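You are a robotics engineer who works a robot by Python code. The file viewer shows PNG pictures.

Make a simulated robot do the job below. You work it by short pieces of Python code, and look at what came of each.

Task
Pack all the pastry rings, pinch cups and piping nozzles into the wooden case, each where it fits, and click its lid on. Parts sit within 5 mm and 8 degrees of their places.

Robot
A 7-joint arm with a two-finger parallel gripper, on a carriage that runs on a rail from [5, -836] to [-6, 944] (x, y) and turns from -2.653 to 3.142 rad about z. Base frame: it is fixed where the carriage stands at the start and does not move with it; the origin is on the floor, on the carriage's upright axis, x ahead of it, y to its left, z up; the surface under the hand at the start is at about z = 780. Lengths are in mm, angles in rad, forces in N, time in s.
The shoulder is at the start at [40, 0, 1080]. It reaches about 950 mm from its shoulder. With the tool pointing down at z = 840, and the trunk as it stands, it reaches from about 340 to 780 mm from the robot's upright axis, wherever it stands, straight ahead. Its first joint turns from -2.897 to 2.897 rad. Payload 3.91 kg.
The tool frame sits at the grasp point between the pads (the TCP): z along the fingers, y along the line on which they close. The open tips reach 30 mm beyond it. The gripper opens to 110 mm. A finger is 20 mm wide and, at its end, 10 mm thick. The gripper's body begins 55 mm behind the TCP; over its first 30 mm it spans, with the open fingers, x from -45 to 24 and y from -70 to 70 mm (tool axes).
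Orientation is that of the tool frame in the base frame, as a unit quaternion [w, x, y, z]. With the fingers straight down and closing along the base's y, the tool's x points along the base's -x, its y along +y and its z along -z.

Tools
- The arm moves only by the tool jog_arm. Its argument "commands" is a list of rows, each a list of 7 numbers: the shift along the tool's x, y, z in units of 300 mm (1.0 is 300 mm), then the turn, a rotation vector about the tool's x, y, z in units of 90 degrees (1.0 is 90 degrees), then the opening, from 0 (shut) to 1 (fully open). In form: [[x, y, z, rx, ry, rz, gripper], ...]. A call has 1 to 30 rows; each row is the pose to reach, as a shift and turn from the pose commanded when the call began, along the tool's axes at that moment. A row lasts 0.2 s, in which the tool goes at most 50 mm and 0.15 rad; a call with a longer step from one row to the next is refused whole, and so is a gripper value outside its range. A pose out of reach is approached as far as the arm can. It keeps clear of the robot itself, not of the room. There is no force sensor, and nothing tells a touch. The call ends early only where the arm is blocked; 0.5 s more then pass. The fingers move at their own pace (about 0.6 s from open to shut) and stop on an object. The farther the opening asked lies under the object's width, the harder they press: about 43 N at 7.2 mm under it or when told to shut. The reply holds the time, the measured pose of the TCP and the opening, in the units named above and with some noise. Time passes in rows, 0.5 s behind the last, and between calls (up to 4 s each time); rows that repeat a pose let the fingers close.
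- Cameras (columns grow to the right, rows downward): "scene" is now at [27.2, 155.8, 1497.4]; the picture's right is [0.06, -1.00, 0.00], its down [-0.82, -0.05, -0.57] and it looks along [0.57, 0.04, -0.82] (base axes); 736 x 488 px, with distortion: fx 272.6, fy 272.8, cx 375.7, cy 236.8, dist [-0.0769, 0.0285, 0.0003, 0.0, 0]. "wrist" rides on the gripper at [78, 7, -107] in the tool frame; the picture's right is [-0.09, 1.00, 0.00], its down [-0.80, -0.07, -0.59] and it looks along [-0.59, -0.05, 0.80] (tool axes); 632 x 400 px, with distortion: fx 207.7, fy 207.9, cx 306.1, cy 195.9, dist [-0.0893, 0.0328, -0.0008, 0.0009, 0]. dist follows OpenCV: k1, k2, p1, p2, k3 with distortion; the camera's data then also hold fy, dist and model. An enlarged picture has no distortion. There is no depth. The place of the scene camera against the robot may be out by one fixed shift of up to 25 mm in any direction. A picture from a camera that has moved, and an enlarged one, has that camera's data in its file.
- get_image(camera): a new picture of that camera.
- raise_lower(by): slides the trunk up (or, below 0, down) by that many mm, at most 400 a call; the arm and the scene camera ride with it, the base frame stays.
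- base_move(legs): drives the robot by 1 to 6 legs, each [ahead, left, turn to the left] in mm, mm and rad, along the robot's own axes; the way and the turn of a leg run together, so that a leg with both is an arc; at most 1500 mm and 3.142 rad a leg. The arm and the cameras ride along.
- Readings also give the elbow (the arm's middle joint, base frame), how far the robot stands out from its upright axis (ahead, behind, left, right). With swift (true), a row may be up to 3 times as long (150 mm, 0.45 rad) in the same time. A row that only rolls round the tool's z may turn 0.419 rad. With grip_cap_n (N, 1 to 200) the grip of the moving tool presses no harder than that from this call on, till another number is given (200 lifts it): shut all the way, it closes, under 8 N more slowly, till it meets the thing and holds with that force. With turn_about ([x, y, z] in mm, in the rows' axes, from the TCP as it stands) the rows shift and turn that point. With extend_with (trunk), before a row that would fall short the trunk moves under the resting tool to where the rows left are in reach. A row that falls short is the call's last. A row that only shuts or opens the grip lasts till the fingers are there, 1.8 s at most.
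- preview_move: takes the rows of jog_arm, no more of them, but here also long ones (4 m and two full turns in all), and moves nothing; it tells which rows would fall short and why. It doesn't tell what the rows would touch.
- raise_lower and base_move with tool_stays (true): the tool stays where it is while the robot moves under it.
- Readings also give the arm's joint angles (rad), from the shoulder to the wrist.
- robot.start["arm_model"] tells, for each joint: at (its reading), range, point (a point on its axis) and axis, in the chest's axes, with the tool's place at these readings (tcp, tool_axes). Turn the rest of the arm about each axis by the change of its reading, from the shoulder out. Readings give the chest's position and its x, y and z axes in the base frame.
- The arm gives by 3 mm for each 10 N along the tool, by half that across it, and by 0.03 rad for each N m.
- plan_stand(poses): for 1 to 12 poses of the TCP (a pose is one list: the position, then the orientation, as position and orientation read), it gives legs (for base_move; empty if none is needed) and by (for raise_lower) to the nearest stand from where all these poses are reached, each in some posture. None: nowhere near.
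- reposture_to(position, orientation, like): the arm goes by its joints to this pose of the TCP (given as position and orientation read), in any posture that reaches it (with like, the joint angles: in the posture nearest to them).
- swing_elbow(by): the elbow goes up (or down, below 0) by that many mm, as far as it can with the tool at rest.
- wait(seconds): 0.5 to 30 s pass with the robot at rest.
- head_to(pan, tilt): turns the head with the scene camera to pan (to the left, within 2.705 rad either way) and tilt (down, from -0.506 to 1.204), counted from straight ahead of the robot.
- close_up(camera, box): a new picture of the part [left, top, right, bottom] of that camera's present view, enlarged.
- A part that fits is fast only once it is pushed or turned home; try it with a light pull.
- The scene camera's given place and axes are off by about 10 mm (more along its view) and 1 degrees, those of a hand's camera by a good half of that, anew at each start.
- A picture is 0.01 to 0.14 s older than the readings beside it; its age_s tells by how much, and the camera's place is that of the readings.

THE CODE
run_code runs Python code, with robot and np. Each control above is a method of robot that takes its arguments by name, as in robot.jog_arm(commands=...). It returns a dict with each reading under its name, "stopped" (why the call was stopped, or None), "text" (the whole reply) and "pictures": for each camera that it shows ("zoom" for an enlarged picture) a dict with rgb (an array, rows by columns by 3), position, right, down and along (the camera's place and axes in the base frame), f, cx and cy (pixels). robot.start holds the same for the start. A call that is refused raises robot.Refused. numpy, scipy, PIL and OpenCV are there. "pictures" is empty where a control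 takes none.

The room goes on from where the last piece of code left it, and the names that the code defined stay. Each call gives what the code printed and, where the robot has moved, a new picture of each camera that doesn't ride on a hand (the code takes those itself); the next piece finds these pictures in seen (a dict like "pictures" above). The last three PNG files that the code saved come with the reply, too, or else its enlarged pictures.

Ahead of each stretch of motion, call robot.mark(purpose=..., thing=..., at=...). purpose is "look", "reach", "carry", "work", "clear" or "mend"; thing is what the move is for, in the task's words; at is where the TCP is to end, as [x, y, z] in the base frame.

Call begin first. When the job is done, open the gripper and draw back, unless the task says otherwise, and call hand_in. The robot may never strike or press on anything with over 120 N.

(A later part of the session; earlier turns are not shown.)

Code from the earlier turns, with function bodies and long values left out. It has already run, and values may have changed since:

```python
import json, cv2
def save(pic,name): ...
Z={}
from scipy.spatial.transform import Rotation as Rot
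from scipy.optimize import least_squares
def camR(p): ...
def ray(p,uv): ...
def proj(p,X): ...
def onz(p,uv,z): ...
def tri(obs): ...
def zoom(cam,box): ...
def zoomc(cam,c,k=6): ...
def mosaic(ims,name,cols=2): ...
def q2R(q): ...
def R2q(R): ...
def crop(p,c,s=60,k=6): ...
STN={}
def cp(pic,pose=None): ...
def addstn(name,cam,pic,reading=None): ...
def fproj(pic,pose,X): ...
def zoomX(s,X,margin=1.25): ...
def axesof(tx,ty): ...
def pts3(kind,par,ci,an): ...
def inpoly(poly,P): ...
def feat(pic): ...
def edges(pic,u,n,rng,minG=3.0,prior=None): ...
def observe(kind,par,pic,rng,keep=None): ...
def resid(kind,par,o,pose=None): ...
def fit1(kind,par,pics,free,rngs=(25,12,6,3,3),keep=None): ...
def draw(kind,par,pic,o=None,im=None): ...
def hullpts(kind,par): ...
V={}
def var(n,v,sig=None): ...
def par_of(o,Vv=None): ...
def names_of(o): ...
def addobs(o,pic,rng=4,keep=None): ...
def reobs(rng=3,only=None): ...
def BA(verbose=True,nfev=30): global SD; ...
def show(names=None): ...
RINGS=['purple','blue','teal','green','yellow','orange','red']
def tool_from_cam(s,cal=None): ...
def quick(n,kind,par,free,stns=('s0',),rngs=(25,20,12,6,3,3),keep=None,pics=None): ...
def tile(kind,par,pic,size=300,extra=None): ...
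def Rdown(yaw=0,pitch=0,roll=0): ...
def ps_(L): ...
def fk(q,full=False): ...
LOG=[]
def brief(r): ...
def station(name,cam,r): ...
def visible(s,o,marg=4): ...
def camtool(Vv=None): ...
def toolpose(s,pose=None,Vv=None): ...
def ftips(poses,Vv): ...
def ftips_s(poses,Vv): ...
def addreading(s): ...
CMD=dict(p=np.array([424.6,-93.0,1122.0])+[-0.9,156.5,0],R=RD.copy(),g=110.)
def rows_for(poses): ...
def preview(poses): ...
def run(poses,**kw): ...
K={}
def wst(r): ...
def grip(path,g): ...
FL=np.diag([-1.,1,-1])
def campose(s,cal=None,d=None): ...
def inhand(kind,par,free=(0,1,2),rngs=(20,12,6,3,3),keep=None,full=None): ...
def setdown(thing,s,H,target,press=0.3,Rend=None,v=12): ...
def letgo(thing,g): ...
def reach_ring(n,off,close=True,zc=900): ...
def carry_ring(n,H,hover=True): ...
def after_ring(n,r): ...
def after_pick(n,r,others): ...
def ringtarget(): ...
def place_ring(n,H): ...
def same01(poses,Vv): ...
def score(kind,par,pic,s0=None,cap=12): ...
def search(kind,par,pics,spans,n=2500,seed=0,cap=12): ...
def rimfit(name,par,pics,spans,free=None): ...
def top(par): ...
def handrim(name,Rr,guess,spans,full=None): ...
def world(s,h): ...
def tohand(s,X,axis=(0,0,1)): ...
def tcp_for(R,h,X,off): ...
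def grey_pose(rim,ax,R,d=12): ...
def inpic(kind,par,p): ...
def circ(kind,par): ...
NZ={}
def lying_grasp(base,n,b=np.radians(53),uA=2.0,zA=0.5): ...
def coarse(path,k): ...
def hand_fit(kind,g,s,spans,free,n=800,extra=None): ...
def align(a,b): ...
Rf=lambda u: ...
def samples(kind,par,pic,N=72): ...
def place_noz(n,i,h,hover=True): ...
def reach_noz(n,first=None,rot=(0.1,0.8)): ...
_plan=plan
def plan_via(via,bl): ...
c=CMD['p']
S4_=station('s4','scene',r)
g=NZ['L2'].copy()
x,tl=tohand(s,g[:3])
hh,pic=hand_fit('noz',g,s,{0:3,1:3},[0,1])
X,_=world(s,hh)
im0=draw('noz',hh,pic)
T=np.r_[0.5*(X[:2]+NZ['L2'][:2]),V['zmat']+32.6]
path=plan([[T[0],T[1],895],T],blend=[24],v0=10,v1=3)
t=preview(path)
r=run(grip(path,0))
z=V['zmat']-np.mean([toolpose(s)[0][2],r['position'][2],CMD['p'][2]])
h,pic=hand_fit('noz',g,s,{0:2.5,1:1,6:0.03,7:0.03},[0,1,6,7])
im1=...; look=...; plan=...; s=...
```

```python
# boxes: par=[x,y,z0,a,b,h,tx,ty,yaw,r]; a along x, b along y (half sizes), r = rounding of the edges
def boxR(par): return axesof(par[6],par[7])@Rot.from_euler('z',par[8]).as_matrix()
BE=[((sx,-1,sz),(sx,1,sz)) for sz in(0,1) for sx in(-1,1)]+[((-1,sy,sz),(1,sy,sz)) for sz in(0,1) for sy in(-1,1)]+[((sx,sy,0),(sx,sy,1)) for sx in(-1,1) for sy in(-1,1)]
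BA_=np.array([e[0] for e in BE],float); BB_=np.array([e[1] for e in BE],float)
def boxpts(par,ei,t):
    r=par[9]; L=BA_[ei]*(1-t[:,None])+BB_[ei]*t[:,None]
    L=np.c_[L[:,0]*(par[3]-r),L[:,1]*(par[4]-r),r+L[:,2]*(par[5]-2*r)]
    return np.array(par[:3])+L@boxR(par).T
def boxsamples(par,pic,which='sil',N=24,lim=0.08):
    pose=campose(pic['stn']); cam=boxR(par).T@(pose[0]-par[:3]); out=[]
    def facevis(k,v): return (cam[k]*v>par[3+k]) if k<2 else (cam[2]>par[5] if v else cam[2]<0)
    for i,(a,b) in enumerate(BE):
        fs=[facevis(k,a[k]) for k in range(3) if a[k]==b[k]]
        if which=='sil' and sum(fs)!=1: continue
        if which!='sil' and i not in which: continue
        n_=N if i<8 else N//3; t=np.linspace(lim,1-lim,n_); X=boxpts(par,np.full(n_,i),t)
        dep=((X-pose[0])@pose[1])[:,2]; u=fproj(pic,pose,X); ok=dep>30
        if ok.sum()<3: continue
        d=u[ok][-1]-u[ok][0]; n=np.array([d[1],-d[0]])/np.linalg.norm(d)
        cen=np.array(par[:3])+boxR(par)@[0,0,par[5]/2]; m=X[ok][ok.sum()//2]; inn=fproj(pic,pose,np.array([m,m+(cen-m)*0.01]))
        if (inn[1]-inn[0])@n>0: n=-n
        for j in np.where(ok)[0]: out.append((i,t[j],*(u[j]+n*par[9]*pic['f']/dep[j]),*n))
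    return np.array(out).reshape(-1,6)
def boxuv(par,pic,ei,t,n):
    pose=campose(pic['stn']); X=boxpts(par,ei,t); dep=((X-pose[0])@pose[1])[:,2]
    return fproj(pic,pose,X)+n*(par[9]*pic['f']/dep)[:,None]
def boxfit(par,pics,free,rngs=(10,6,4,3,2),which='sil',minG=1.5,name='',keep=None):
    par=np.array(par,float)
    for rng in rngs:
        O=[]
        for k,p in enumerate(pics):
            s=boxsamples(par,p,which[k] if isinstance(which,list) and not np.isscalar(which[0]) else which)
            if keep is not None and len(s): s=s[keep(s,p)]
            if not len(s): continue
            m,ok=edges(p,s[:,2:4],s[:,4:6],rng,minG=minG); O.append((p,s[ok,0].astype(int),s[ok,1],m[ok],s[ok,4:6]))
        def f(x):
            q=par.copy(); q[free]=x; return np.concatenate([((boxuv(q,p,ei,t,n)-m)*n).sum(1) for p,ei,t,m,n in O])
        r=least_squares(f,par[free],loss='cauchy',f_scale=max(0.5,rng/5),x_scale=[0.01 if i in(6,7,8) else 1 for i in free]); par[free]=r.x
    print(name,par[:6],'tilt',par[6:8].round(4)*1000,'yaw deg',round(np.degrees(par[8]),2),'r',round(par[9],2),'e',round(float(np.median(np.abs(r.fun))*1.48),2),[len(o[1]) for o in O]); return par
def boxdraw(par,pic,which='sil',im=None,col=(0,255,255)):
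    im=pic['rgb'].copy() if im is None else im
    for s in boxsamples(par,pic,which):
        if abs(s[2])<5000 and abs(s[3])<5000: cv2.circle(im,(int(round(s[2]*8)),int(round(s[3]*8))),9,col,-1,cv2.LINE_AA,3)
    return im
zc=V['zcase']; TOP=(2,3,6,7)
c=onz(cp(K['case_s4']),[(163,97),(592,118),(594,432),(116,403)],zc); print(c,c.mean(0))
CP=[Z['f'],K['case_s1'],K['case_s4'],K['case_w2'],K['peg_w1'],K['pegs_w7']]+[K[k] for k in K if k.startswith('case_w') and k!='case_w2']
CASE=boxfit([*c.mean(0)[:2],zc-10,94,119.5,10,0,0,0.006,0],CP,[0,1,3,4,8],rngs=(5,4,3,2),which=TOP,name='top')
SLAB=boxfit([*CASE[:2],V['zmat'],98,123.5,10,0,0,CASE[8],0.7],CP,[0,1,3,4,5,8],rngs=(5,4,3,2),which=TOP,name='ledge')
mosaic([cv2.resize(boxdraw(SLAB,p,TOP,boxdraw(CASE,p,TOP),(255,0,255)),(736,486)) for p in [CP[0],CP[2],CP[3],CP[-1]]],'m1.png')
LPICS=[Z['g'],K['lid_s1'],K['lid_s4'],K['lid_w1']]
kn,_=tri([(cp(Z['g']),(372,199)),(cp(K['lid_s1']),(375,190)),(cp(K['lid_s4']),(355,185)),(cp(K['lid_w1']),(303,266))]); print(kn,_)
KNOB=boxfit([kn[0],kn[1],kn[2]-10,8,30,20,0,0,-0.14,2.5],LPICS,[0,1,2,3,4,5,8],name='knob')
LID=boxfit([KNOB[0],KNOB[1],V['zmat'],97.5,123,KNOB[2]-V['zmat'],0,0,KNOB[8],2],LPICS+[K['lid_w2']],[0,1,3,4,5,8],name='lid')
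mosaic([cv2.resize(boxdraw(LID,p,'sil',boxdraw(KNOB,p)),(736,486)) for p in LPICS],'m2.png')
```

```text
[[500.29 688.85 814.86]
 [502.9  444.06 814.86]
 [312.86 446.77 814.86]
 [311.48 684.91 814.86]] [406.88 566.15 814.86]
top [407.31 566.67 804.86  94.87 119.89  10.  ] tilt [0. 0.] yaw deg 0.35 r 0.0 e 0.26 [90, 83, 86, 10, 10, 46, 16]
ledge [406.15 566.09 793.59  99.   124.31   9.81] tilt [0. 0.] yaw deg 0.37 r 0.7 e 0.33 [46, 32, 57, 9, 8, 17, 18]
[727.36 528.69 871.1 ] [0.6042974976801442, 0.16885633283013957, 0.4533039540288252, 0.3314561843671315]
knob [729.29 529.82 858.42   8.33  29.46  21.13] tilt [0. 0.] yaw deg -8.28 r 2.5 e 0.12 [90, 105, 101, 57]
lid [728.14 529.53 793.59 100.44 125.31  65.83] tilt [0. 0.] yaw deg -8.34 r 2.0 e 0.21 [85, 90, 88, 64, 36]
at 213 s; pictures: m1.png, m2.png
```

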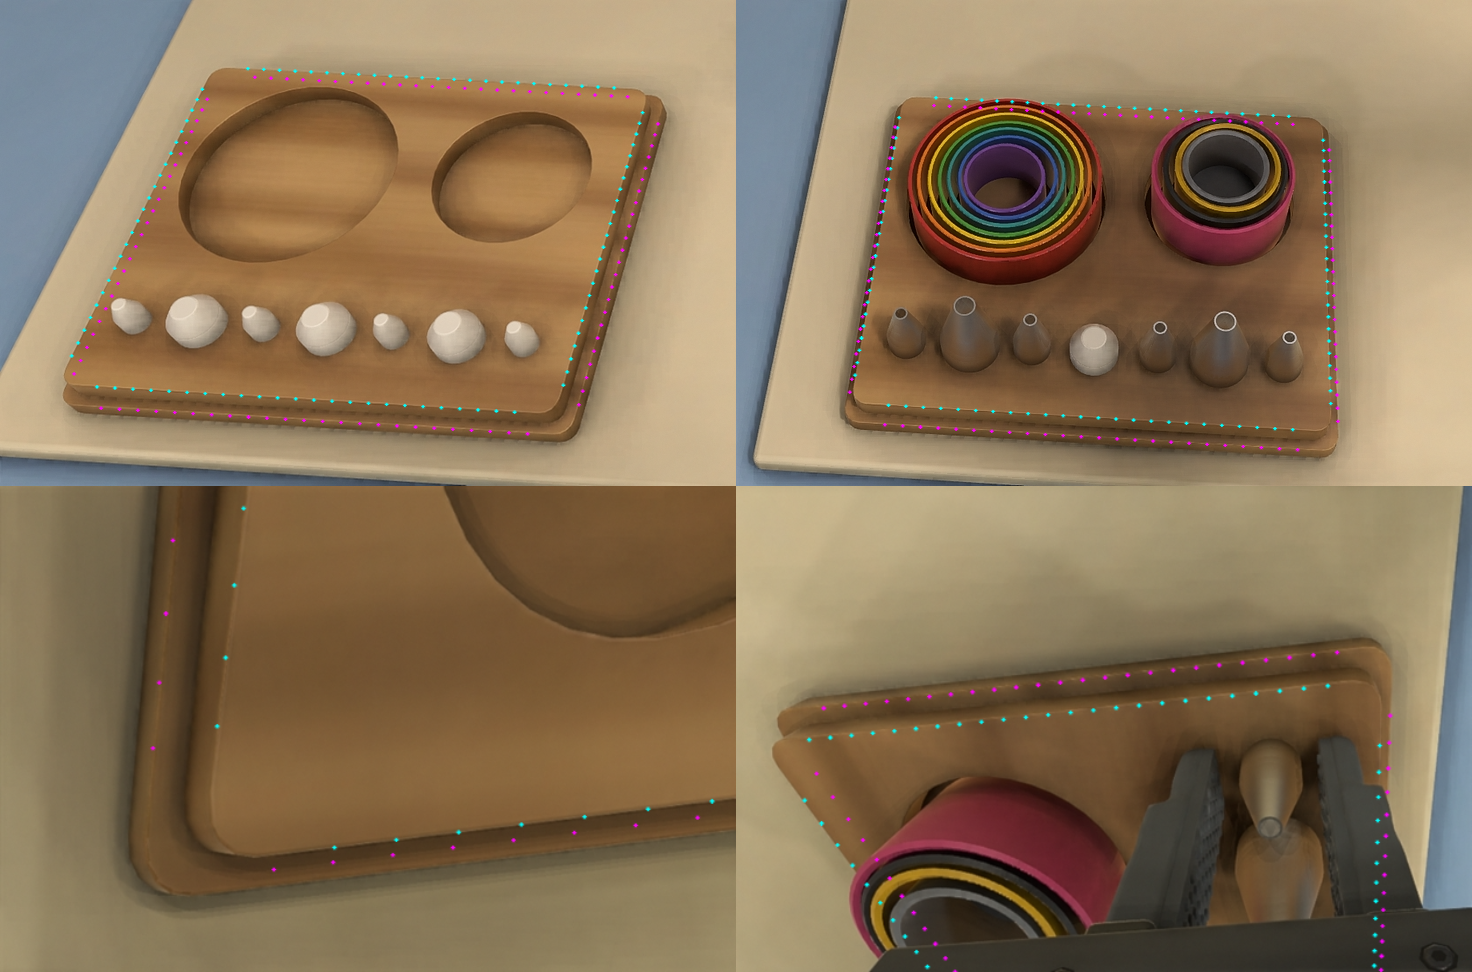

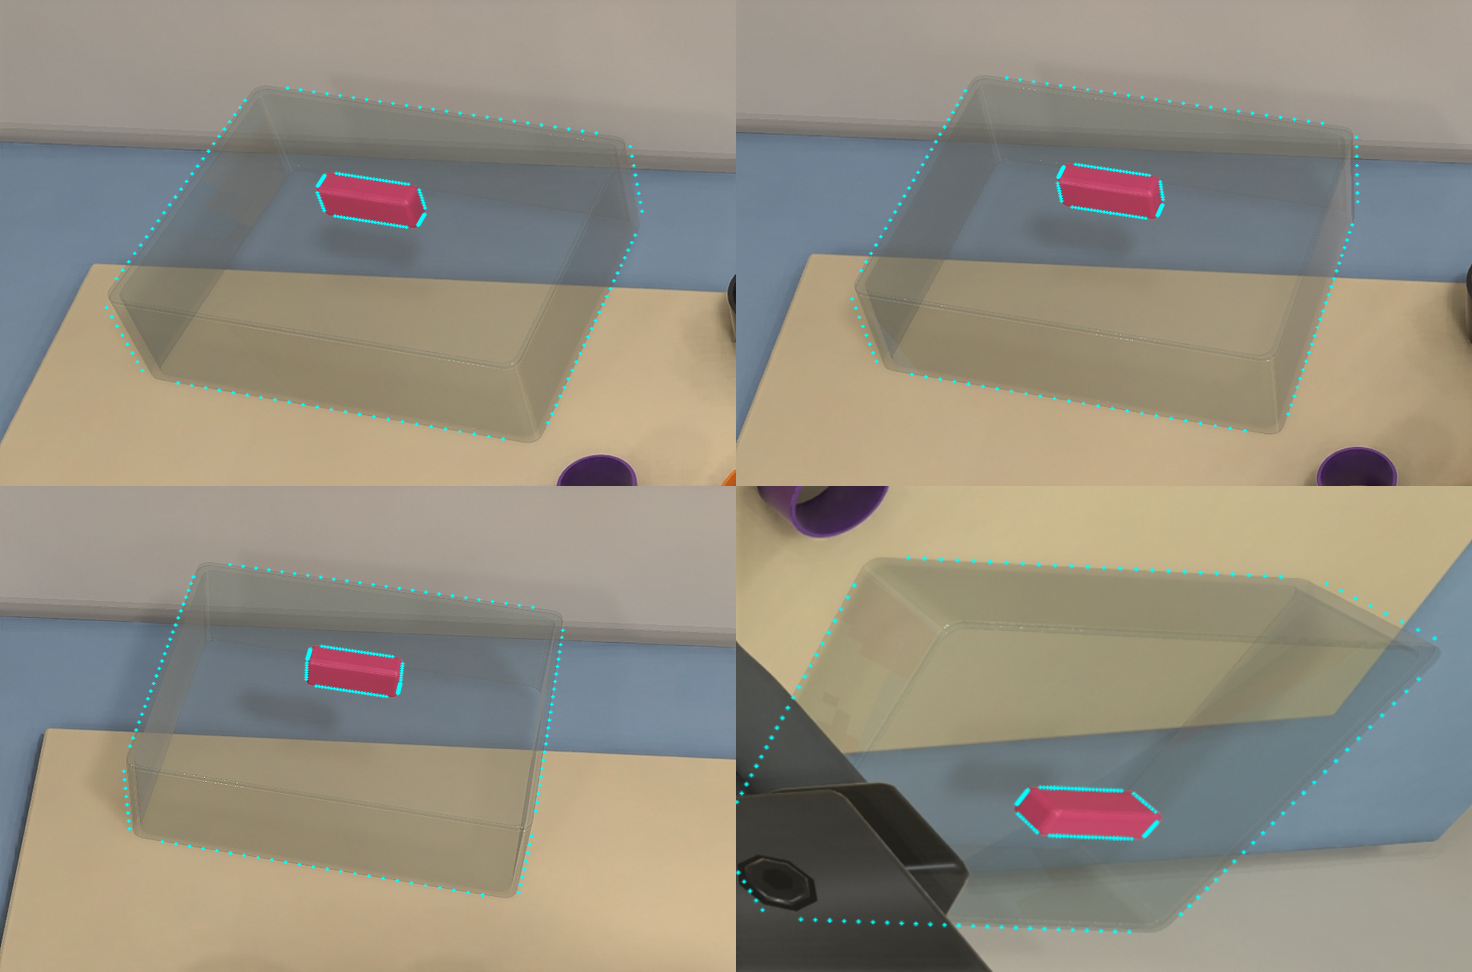

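```python
RK=Rdown(90+np.degrees(0.5*(KNOB[8]+LID[8]))); T=np.array([729.0,529.7,859.4+2.2+30])-np.array([0,0.2,0.2]); c=CMD['p']
robot.mark(purpose='reach',thing='lid',at=list(map(float,T)))
path=plan([[c[0],c[1],935],[T[0],T[1],948],T],blend=[30,32],v0=8,v1=3,Rend=RK,rot=(0.2,0.8),g=30,gspan=(0.2,0.201)); t=preview(path); assert 'every row' in t
r=run(grip(path,0),grip_cap_n=42); s=wst(r); print('off',toolpose(s)[0]-CMD['p'])
S5=station('s5','scene',r)
def box_to_hand(s,par):
    P,R=toolpose(s); M=R@FL; q=np.array(par,float); q[:3]=M.T@(q[:3]-P); Rb=M.T@boxR(par)
    a=Rb[:,2]; n=np.hypot(a[0],a[1]); q[6:8]=a[:2]/max(n,1e-9)*np.arctan2(n,a[2]); Z_=axesof(q[6],q[7]).T@Rb; q[8]=np.arctan2(Z_[1,0],Z_[0,0]); return q
def box_to_world(pose,q):
    P,R=pose; M=R@FL; p=np.array(q,float); p[:3]=P+M@q[:3]; Rb=M@boxR(q)
    a=Rb[:,2]; n=np.hypot(a[0],a[1]); p[6:8]=a[:2]/max(n,1e-9)*np.arctan2(n,a[2]); Z_=axesof(p[6],p[7]).T@Rb; p[8]=np.arctan2(Z_[1,0],Z_[0,0]); return p
z1=zoomc('wrist',(305,150),4); z2=zoomc('wrist',(316,200),1.05); z1['stn']=z2['stn']='tool'
kh=box_to_hand(s,KNOB); lh=box_to_hand(s,LID); print(kh,lh)
mosaic([boxdraw(kh,z1),boxdraw(lh,z2,range(12)),zoomc('scene',proj(cp(S5),[729,530,850])[0],5),zoomc('scene',proj(cp(S5),[407,566,830])[0],5.5)],'m1.png')
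```

```text
15 rows: every row is in reach
t 216.9 rows 16 cmd [729.  529.5 891.4] err [ 0.4  1.1 -1.1] rot [ 3.02  2.62 -0.66] grip 17.4 stopped None q [-0.042, 1.171, 0.422, 0.843, -0.412, 1.194, -1.051] chest z 1080.8
off [ 0.52 -0.66 -1.25]
[  0.75   0.32 -31.74   8.33  29.46  21.13   0.01   0.    -1.57   2.5 ] [ -0.07   1.31 -96.57 100.44 125.31  65.83   0.01   0.    -1.57   2.  ]
at 217 s; pictures: scene, m1.png
```

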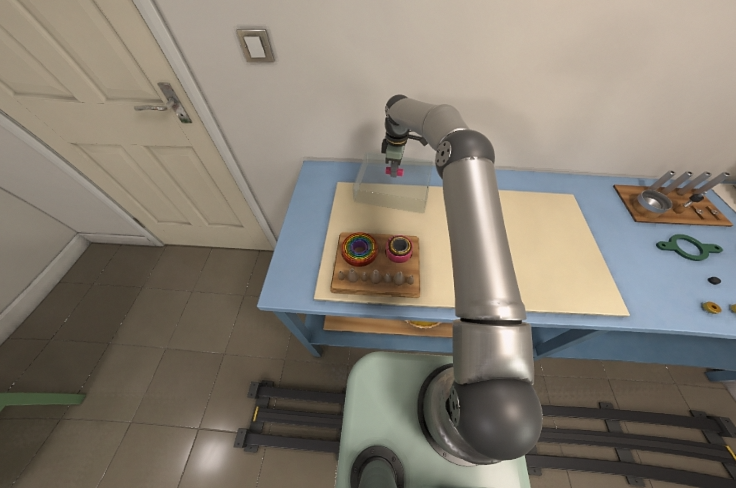

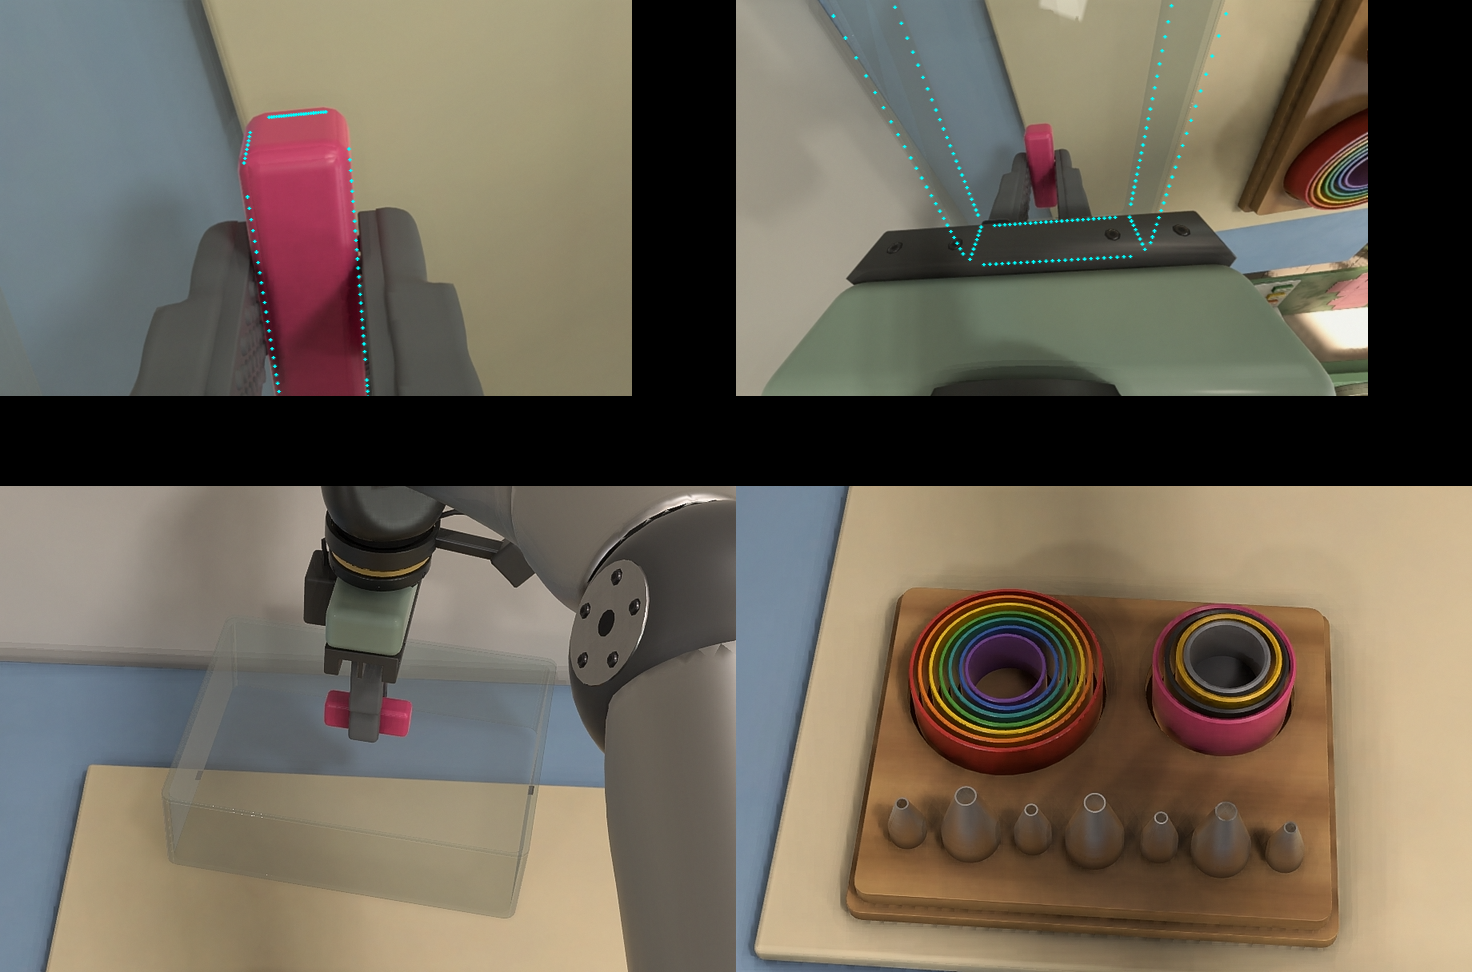

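```python
look('s5',['red2','pink2'],rngs=(8,5,3),maxe=1.2,minfrac=0.3); BA(False)
zr=zoomX('s5',hullpts('ring',par_of('red2'))); zk=zoomX('s5',hullpts('cup',par_of('pink2'))); im=zr['rgb'].copy()
w1=par_of('W1'); w2=par_of('W2')
for n in RINGS:
    p=par_of(n+'2'); g=np.array([p[0],p[1],p[2]+p[4],p[3],0,2.1,0,0]); q,O,e=fit1('rim',g,[zr],[0,1],(2,2)); print(n,'from well centre',q[:2]-w1[:2],round(e,2)); im=draw('rim',q,zr,im=im)
im2=zk['rgb'].copy()
for n,g in dict(pink=[442.4,504.6,845.4,37.8],black=[443.2,504.2,846,32.8],gold=[444,505.2,846.6,27.8],grey=[444,503.8,847.5,22.8]).items():
    q,O,e=fit1('rim',[*g,0,3,0,0],[zk],[0,1],(2,2)); print(n,'from well centre',q[:2]-w2[:2],round(e,2)); im2=draw('rim',q,zk,im=im2)
zn=zoomc('scene',proj(cp(S5),[347,566,830])[0],6); zn['stn']='s5'; im3=zn['rgb'].copy()
for i in range(7):
    big=i%2; p=par_of(f'peg{i}'); g=np.array([*p[:3]]+([14.94,44,4.55,0,0,10.2] if big else [9.65,31.8,2.55,0,0,7.5]))
    q,sc=search('noz',g,[zn],{0:2,1:2},n=300); q,O,e=fit1('noz',q,[zn],[0,1,6,7],(2,2)); print('nozzle',i,'from peg',q[:2]-p[:2],'tilt deg',np.degrees(q[6:8]),round(e,2)); im3=draw('noz',q,zn,im=im3)
mosaic([im,im2,im3],'m1.png')
kh[3:6]=[9,30,20.5]; kh[6:8]=0
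z1=zoomc('wrist',(305,160),3.3); z1['stn']='tool'
k2=boxfit(kh,[z1],[0,1,3,4,8],rngs=(8,5,3,2),which=[2,3,6,7,4,5][:0] or 'sil',name='knob in hand')
zl=zoomc('scene',proj(cp(S5),[729,530,850])[0],5.5); zl['stn']='s5'
mosaic([boxdraw(k2,z1),boxdraw(KNOB,zl,im=boxdraw(LID,zl))],'m2.png')
```

```text
s5 red2 shift [0.25 0.14] e 0.58 frac 0.7 
s5 pink2 shift [-0.17  0.3 ] e 0.46 frac 0.75 
purple from well centre [0.28 0.32] 0.41
blue from well centre [ 0.83 -1.48] 0.31
teal from well centre [ 1.16 -0.72] 0.3
green from well centre [ 0.38 -0.87] 0.44
yellow from well centre [ 1.03 -0.4 ] 0.33
orange from well centre [0.98 0.33] 0.25
red from well centre [ 0.41 -0.13] 0.32
pink from well centre [-0.8  -0.41] 0.24
black from well centre [ 0.27 -1.32] 0.35
gold from well centre [0.61 0.31] 0.89
grey from well centre [ 1.62 -1.65] 0.38
nozzle 0 from peg [0.68 0.23] tilt deg [-0.13 -0.06] 0.37
nozzle 1 from peg [ 0.23 -0.42] tilt deg [0.12 0.16] 0.42
nozzle 2 from peg [1.12 0.02] tilt deg [ 0.11 -0.1 ] 0.43
nozzle 3 from peg [0.37 0.31] tilt deg [ 0.37 -0.01] 0.48
nozzle 4 from peg [ 1.31 -0.75] tilt deg [0.95 0.29] 0.8
nozzle 5 from peg [0.4  0.16] tilt deg [0.09 0.02] 0.23
nozzle 6 from peg [-0.05 -0.01] tilt deg [-0.29 -0.05] 0.32
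knob in hand [  0.06  -0.1  -31.74   8.62  29.52  20.5 ] tilt [0. 0.] yaw deg -89.98 r 2.5 e 0.18 [96]
at 217 s; pictures: m1.png, m2.png
```

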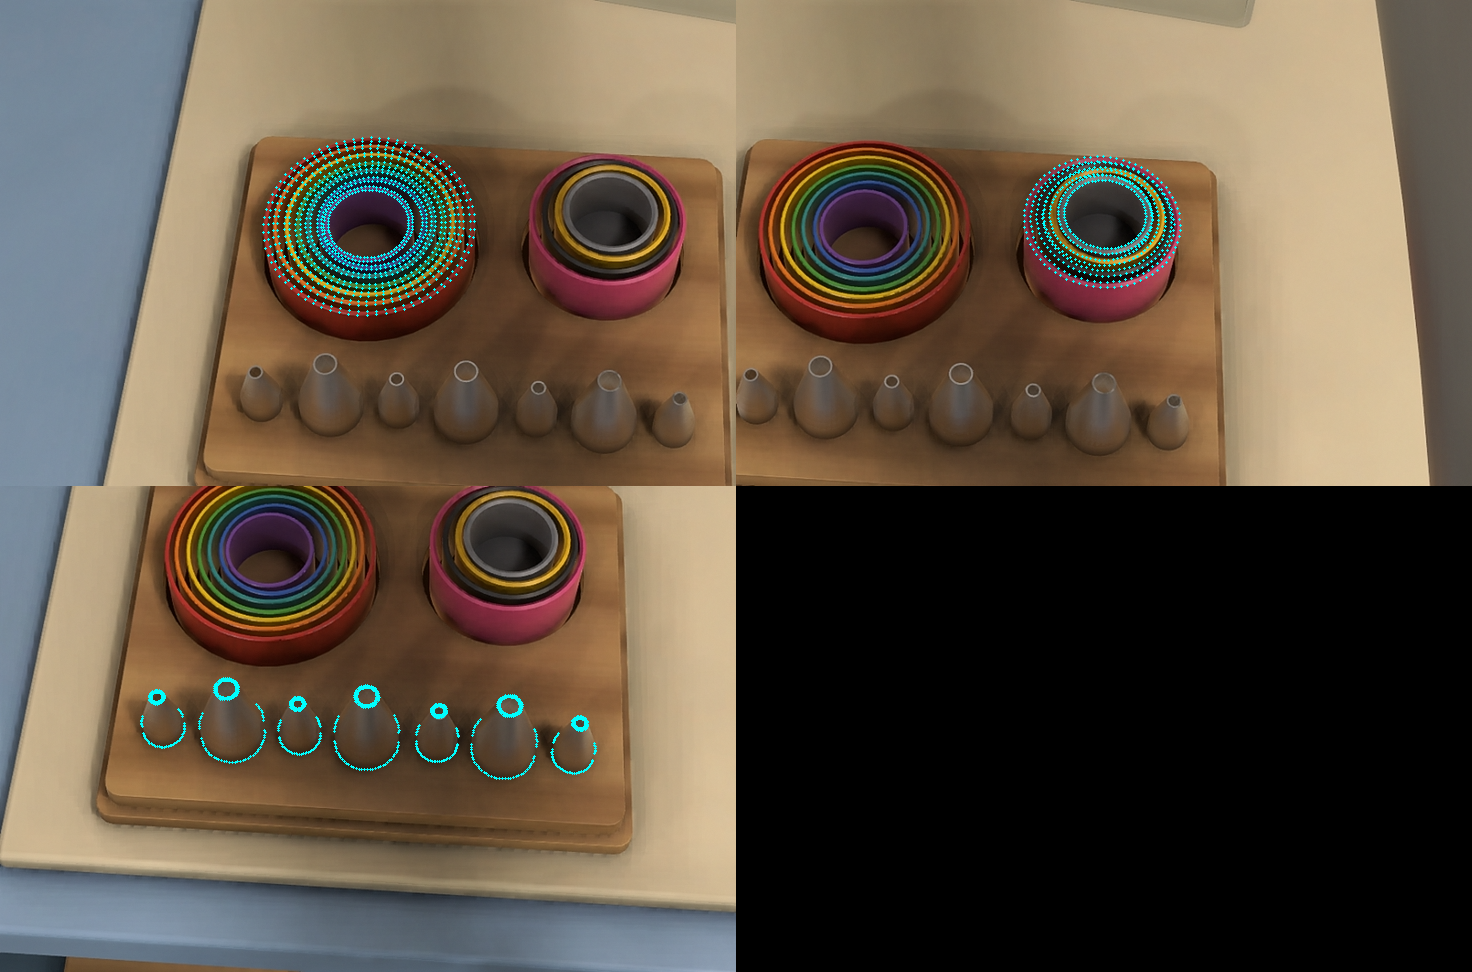

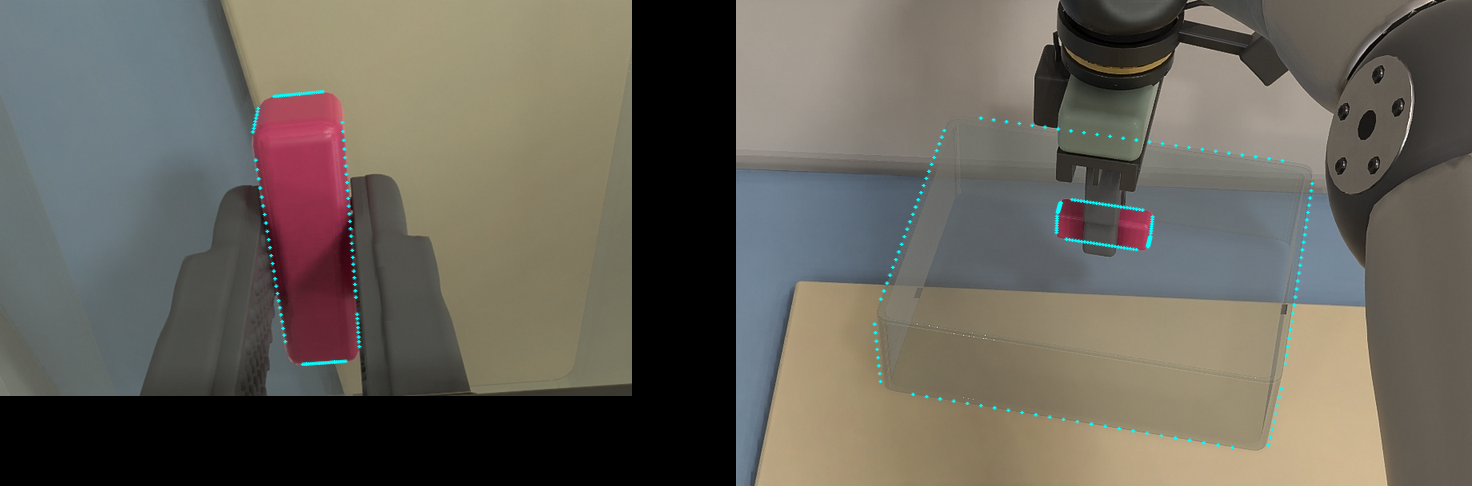

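```python
RC=Rdown(90+0.36); CC=np.array([407.3,566.6]); T=np.array([CC[0],CC[1],900.3])-np.array([0.1,0.1,0.0]); c=CMD['p']
robot.mark(purpose='carry',thing='lid',at=list(map(float,T)))
path=plan([[c[0],c[1],978],[T[0],T[1],980],T+[0,0,17.5]],blend=[55,14],v=36,acc=12,v0=6,v1=4,Rend=RC,rot=(0.12,0.7)); t=preview(path); assert 'every row' in t
for p,R,g in path: print(p)
r=run(path); s=wst(r); S6=station('s6','scene',r); print('off',toolpose(s)[0]-CMD['p'])
z1=zoomc('wrist',(305,160),3.3); z1['stn']='tool'
k3=boxfit(k2,[z1],[0,1,6,7,8],rngs=(6,4,3,2),name='knob in hand')
zl=zoomc('scene',proj(cp(S6),[407,566,840])[0],5); zl['stn']='s6'
mosaic([zl,STN[s]['full']],'m1.png')
```

```text
17 rows: every row is in reach
[729.   529.5  903.15]
[728.86 529.52 926.57]
[720.56 530.47 952.59]
[698.74 532.98 969.69]
[665.46 536.81 977.57]
[630.22 540.86 978.61]
[594.95 544.91 978.83]
[559.68 548.97 979.05]
[524.41 553.02 979.27]
[489.14 557.08 979.49]
[456.27 560.86 979.7 ]
[430.24 563.85 979.86]
[411.88 565.96 976.07]
[407.2  566.5  960.81]
[407.2  566.5  939.69]
[407.2  566.5  925.25]
[407.2 566.5 917.8]
t 220.8 rows 17 cmd [407.2 566.5 917.8] err [ 1.9  0.  -0.1] rot [5.66 0.02 2.2 ] grip 17.4 stopped None q [0.003, 0.483, 0.538, 2.166, -0.428, 0.595, -0.735] chest z 1080.7
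off [0.98 0.64 0.89]
knob in hand [ -0.04  -0.11 -31.74   8.62  29.52  20.5 ] tilt [-1.2 -0.2] yaw deg -90.03 r 2.5 e 0.23 [88]
at 221 s; pictures: scene, m1.png
```

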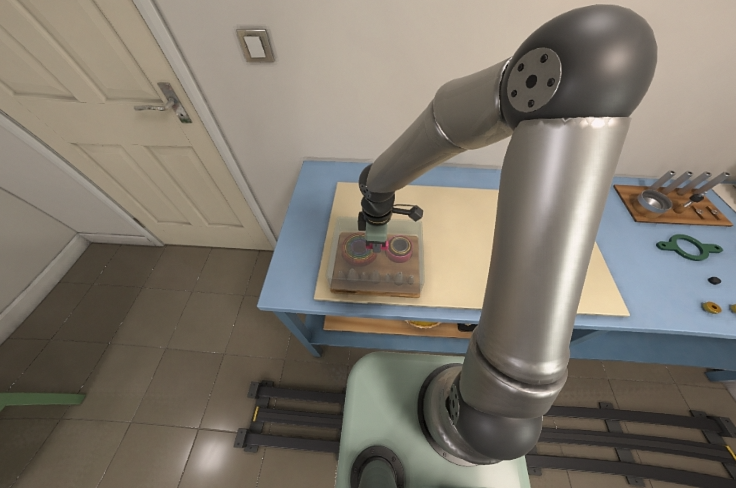

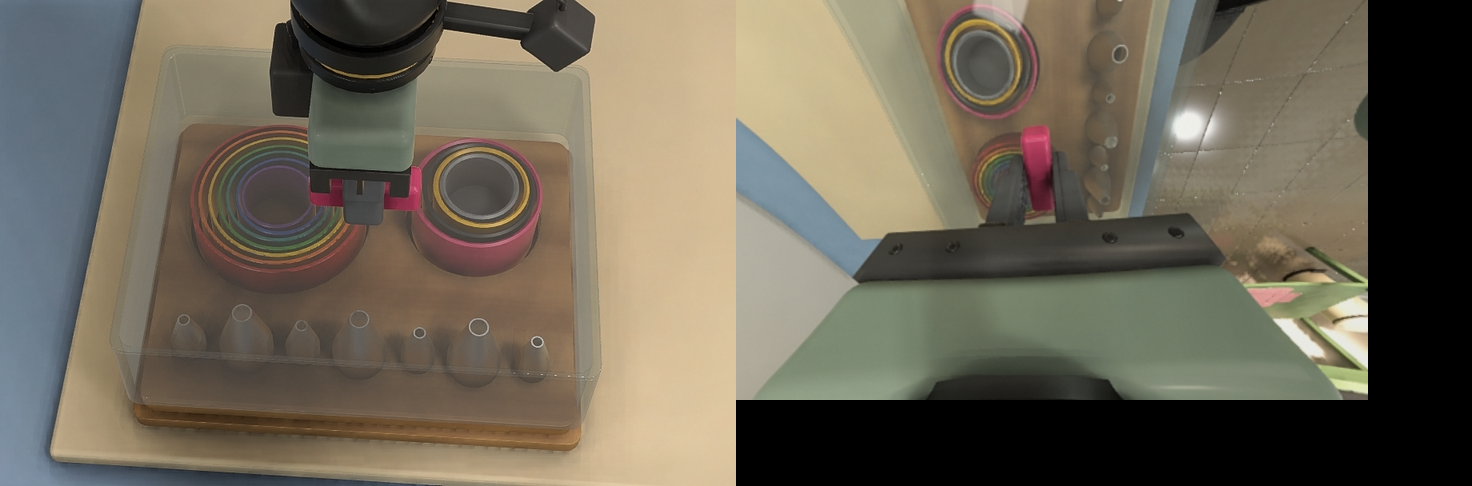

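```python
o=look(s,['pink2','red2'],rngs=(8,5,3),maxe=1.2,minfrac=0.2); o6=look('s6',['pink2','red2'],rngs=(6,4,3),maxe=1.2,minfrac=0.2); BA(False)
P,R=toolpose(s); print('tool',P,'off',P-CMD['p'],Rot.from_matrix(R@RC.T).as_rotvec()*1000)
lh=np.array([0,-0.1,-96.9,100.2,125.2,65.9,0,0,-np.pi/2,2.0]); LW=box_to_world((P,R),lh); print('lid from hand',LW[:3],LW[6:8]*1000,np.degrees(LW[8]))
zw=zoomc('wrist',(300,110),1.8); zw['stn']=s
C6=boxfit(CASE,[zl],[0,1,8],rngs=(4,3,2),which=TOP,name='case scene',minG=1.0)
Cw=boxfit(CASE,[zw],[0,8],rngs=(5,3,2),which=(2,3),name='case wrist',minG=1.0)
g=LID.copy(); g[:3]=LW[:3]; g[6:9]=LW[6:9]
L6=boxfit(g,[zl],[0,1,8],rngs=(5,3,2),name='lid scene',minG=1.0,keep=lambda s,p:s[:,0]<8)
Lw=boxfit(g,[zw],[0,8],rngs=(5,3,2),which=(2,3),name='lid wrist',minG=1.0)
mosaic([boxdraw(C6,zl,TOP,boxdraw(L6,zl),(255,0,255)),boxdraw(Cw,zw,(2,3),boxdraw(Lw,zw,(2,3)),(255,0,255)),zw],'m1.png')
```

```text
w67 pink2 shift [ 0.59 -0.16] e 0.27 frac 0.92 
w67 red2 shift [ 0.84 -0.03] e 0.68 frac 0.4 
s6 pink2 shift [0.07 0.22] e 0.41 frac 0.71 
s6 red2 shift [0.2  0.24] e 0.39 frac 0.53 
tool [407.68 567.22 918.41] off [0.48 0.72 0.61] [5.11 1.36 1.45]
lid from hand [407.65 567.71 821.51] [ 1.36 -5.1 ] 0.4432910730838086
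case scene [406.52 566.23 804.86  94.87 119.89  10.  ] tilt [0. 0.] yaw deg 0.85 r 0.0 e 0.68 [67]
case wrist [407.24 566.67 804.86  94.87 119.89  10.  ] tilt [0. 0.] yaw deg 0.34 r 0.0 e 0.11 [43]
lid scene [407.52 567.64 821.51 100.44 125.31  65.83] tilt [ 1.4 -5.1] yaw deg 0.56 r 2.0 e 0.36 [69]
lid wrist [407.55 567.71 821.51 100.44 125.31  65.83] tilt [ 1.4 -5.1] yaw deg 0.6 r 2.0 e 0.11 [16]
at 221 s; pictures: m1.png
```

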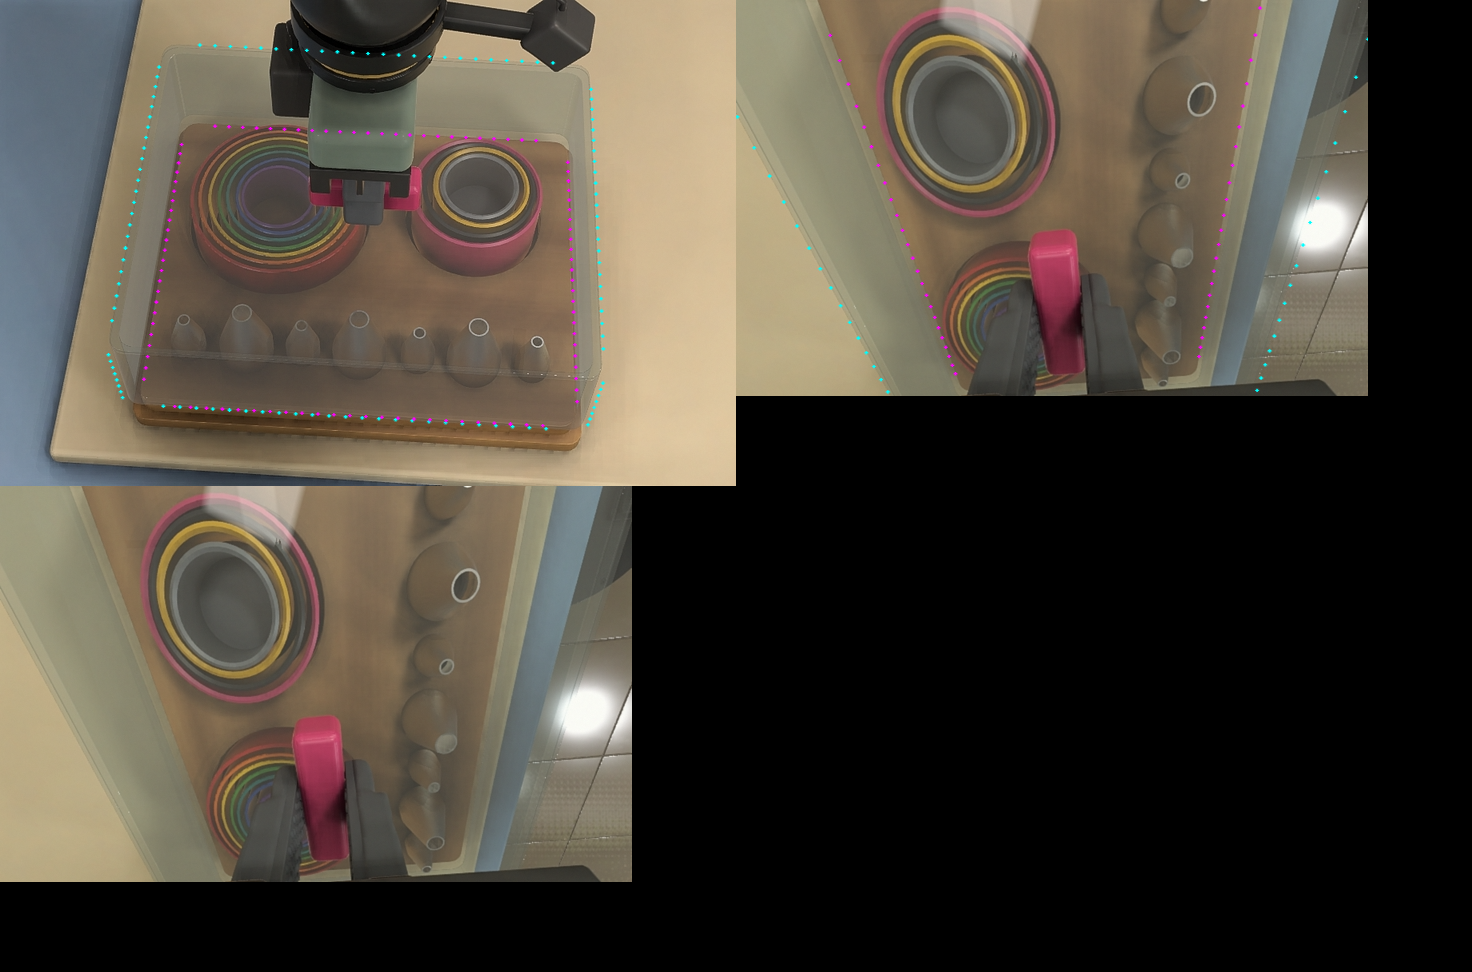

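```python
T=CMD['p']+[-0.3,-0.9,-18.6]
robot.mark(purpose='carry',thing='lid',at=list(map(float,T)))
def run_soft(poses,**kw):
    r=robot.jog_arm(commands=rows_for(poses),**kw); LOG.append(r); CMD.update(p=np.array(poses[-1][0]),R=poses[-1][1].copy(),g=poses[-1][2])
    P=np.array(r['position']); print(f"t {r['time_s']} rows {len(poses)} cmd {CMD['p']} pos {P} err {P-CMD['p']} rot {Rot.from_matrix(q2R(r['orientation'])@CMD['R'].T).as_rotvec()*1000} grip {r['grip_width']} stopped {r['stopped']}"); return r
r=run_soft(plan([[T[0],T[1],CMD['p'][2]-2.5],T],blend=1.5,v=5,v0=3,v1=2,Rend=Rdown(90.28),rot=(0,0.3)))
NS=[6]
def lidstate(r):
    s=wst(r); NS[0]+=1; ss=f's{NS[0]}'; Sx=station(ss,'scene',r)
    look(s,['pink2','red2'],rngs=(8,5,3),maxe=1.2,minfrac=0.2,verbose=False); look(ss,['pink2','red2'],rngs=(6,4,3),maxe=1.2,minfrac=0.2,verbose=False); BA(False)
    z1=zoomc('wrist',(305,160),3.3); z1['stn']='tool'; k=boxfit(k2,[z1],[0,1,2,8],rngs=(8,5,3,2),name='knob in hand')
    P,R=toolpose(s); l=lh.copy(); l[2]+=k[2]-KZ[0]; LW=box_to_world((P,R),l); print('tool',P,'lid bottom',LW[:3],LW[6:8]*1000,round(np.degrees(LW[8]),2))
    zl=zoomc('scene',proj(cp(Sx),[400,566,835])[0],5.6); zl['stn']=ss
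    return s,zl,LW
KZ=[boxfit(k2,[z1],[0,1,2,8],rngs=(4,3,2),name='knob before')[2]]
s,zl,LW=lidstate(r)
def front(p,name):
    u=fproj(p,campose(p['stn']),np.array([[307,566,805.]]))[0]; y0=int(u[1])-55
    return cv2.resize(p['rgb'][max(0,y0):y0+110],None,fx=2,fy=2,interpolation=cv2.INTER_CUBIC)
ZL=[zl]; mosaic([zl,STN[s]['full']],'m1.png'); mosaic([front(zl,'')],'m2.png',1)
```

```text
t 221.9 rows 4 cmd [406.9 565.6 899.2] pos [406.6 566.4 902.1] err [-0.3  0.8  2.9] rot [5.66 0.01 3.6 ] grip 17.4 stopped None
knob before [ -0.03  -0.07 -31.7    8.62  29.52  20.5 ] tilt [0. 0.] yaw deg -90.03 r 2.5 e 0.18 [88]
knob in hand [ -0.37   0.   -30.48   8.62  29.52  20.5 ] tilt [0. 0.] yaw deg -90.23 r 2.5 e 0.22 [77]
tool [406.58 566.14 901.96] lid bottom [406.51 566.64 806.28] [ 1.76 -5.21] 0.44
at 222 s; pictures: scene, m1.png, m2.png
```

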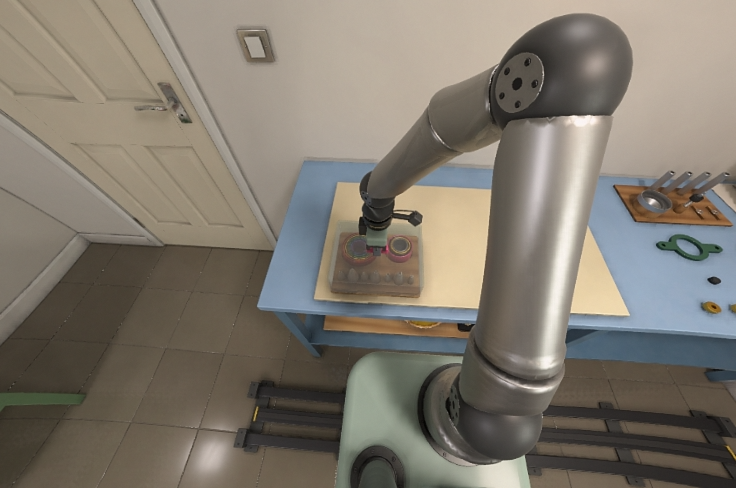

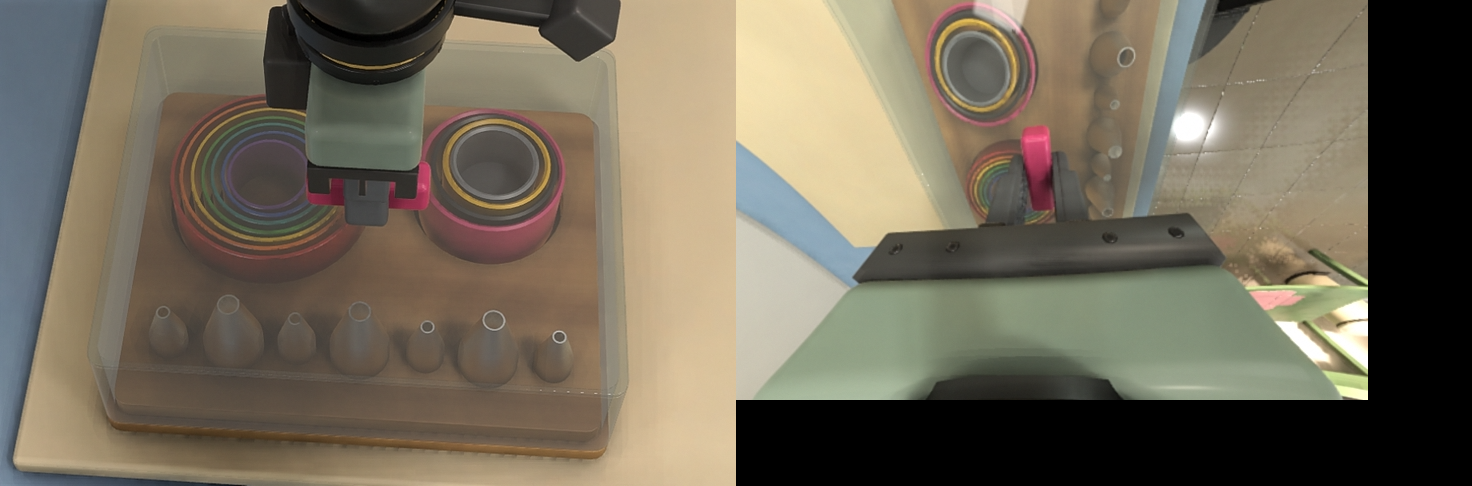

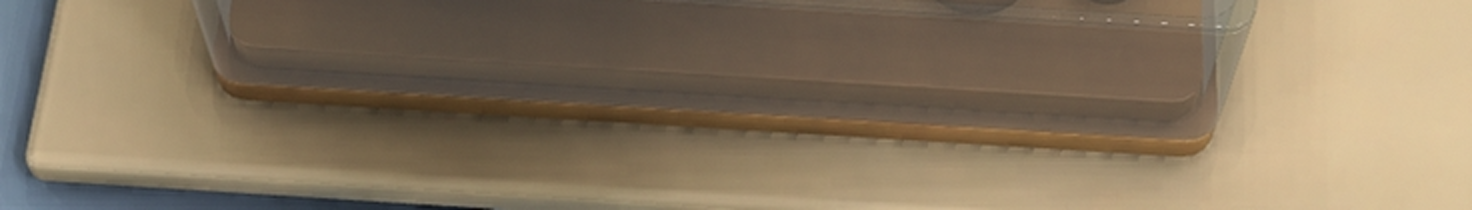

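```python
c=CMD['p'].copy(); R_=CMD['R']
robot.mark(purpose='work',thing='lid',at=[406.9,566.2,899.5])
r=run_soft([(c+[0.2,0,-d],R_,0) for d in(2.5,5.5,8.5,11)])
s,zl,LW=lidstate(r); ZL.append(zl)
mosaic([front(p,'') for p in ZL],'m2.png',1)
```

```text
t 222.8 rows 4 cmd [407.1 565.6 888.2] pos [407.2 566.8 900.5] err [ 0.1  1.2 12.3] rot [ 7.08 -1.4   3.6 ] grip 17.4 stopped None
knob in hand [ -0.4    0.03 -30.46   8.62  29.52  20.5 ] tilt [0. 0.] yaw deg -90.24 r 2.5 e 0.24 [72]
tool [406.95 566.45 900.91] lid bottom [407.16 567.02 805.26] [-1.21 -6.  ] 0.3
at 223 s; pictures: scene, m2.png
```

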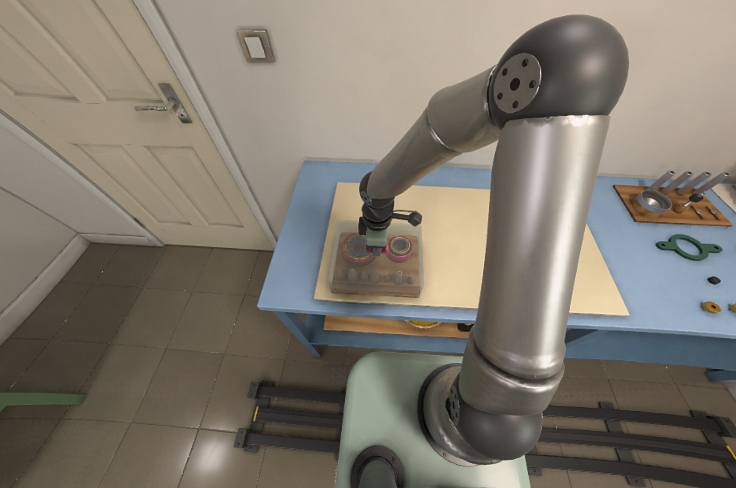

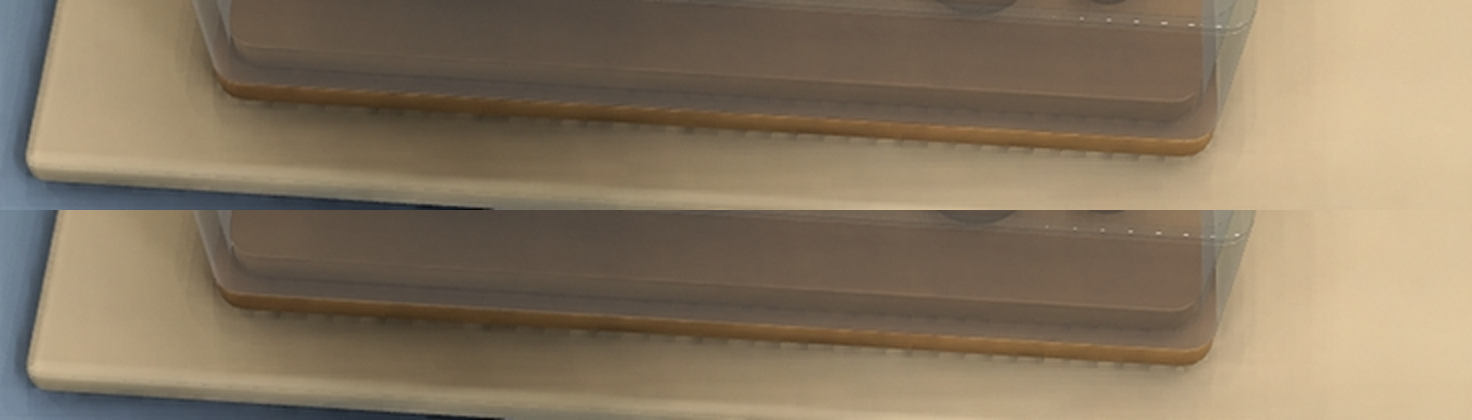

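```python
c=CMD['p'].copy()
robot.mark(purpose='work',thing='lid',at=[407.1,566.2,903.5])
r=run_soft([(np.r_[c[:2],z],R_,0) for z in(893,898,901.5,903.6)])
s,zl,LW=lidstate(r); ZL.append(zl)
mosaic([front(p,'') for p in ZL],'m2.png',1)
for p in ZL:
    g=LID.copy(); g[:3]=[407.1,566.7,804.5]; g[6:9]=[0,0,0.006]
    boxfit(g,[p],[0,1,2],rngs=(4,3,2),name='lid '+p['stn'],minG=1.0,keep=lambda s,p:s[:,0]<8)
```

```text
t 223.9 rows 4 cmd [407.1 565.6 903.6] pos [406.9 566.7 903.7] err [-0.2  1.1  0.1] rot [ 5.64  5.67 -2.06] grip 17.4 stopped None
knob in hand [ -0.44   0.04 -30.41   8.62  29.52  20.5 ] tilt [0. 0.] yaw deg -90.27 r 2.5 e 0.23 [75]
tool [407.66 566.2  903.71] lid bottom [407.27 566.9  808.1 ] [ 5.2  -7.29] 0.31
lid s7 [407.94 566.8  802.76 100.44 125.31  65.83] tilt [0. 0.] yaw deg 0.34 r 2.0 e 0.2 [76]
lid s8 [407.35 566.9  801.96 100.44 125.31  65.83] tilt [0. 0.] yaw deg 0.34 r 2.0 e 0.25 [77]
lid s9 [407.36 566.83 804.19 100.44 125.31  65.83] tilt [0. 0.] yaw deg 0.34 r 2.0 e 0.23 [76]
at 224 s; pictures: scene, m2.png
```

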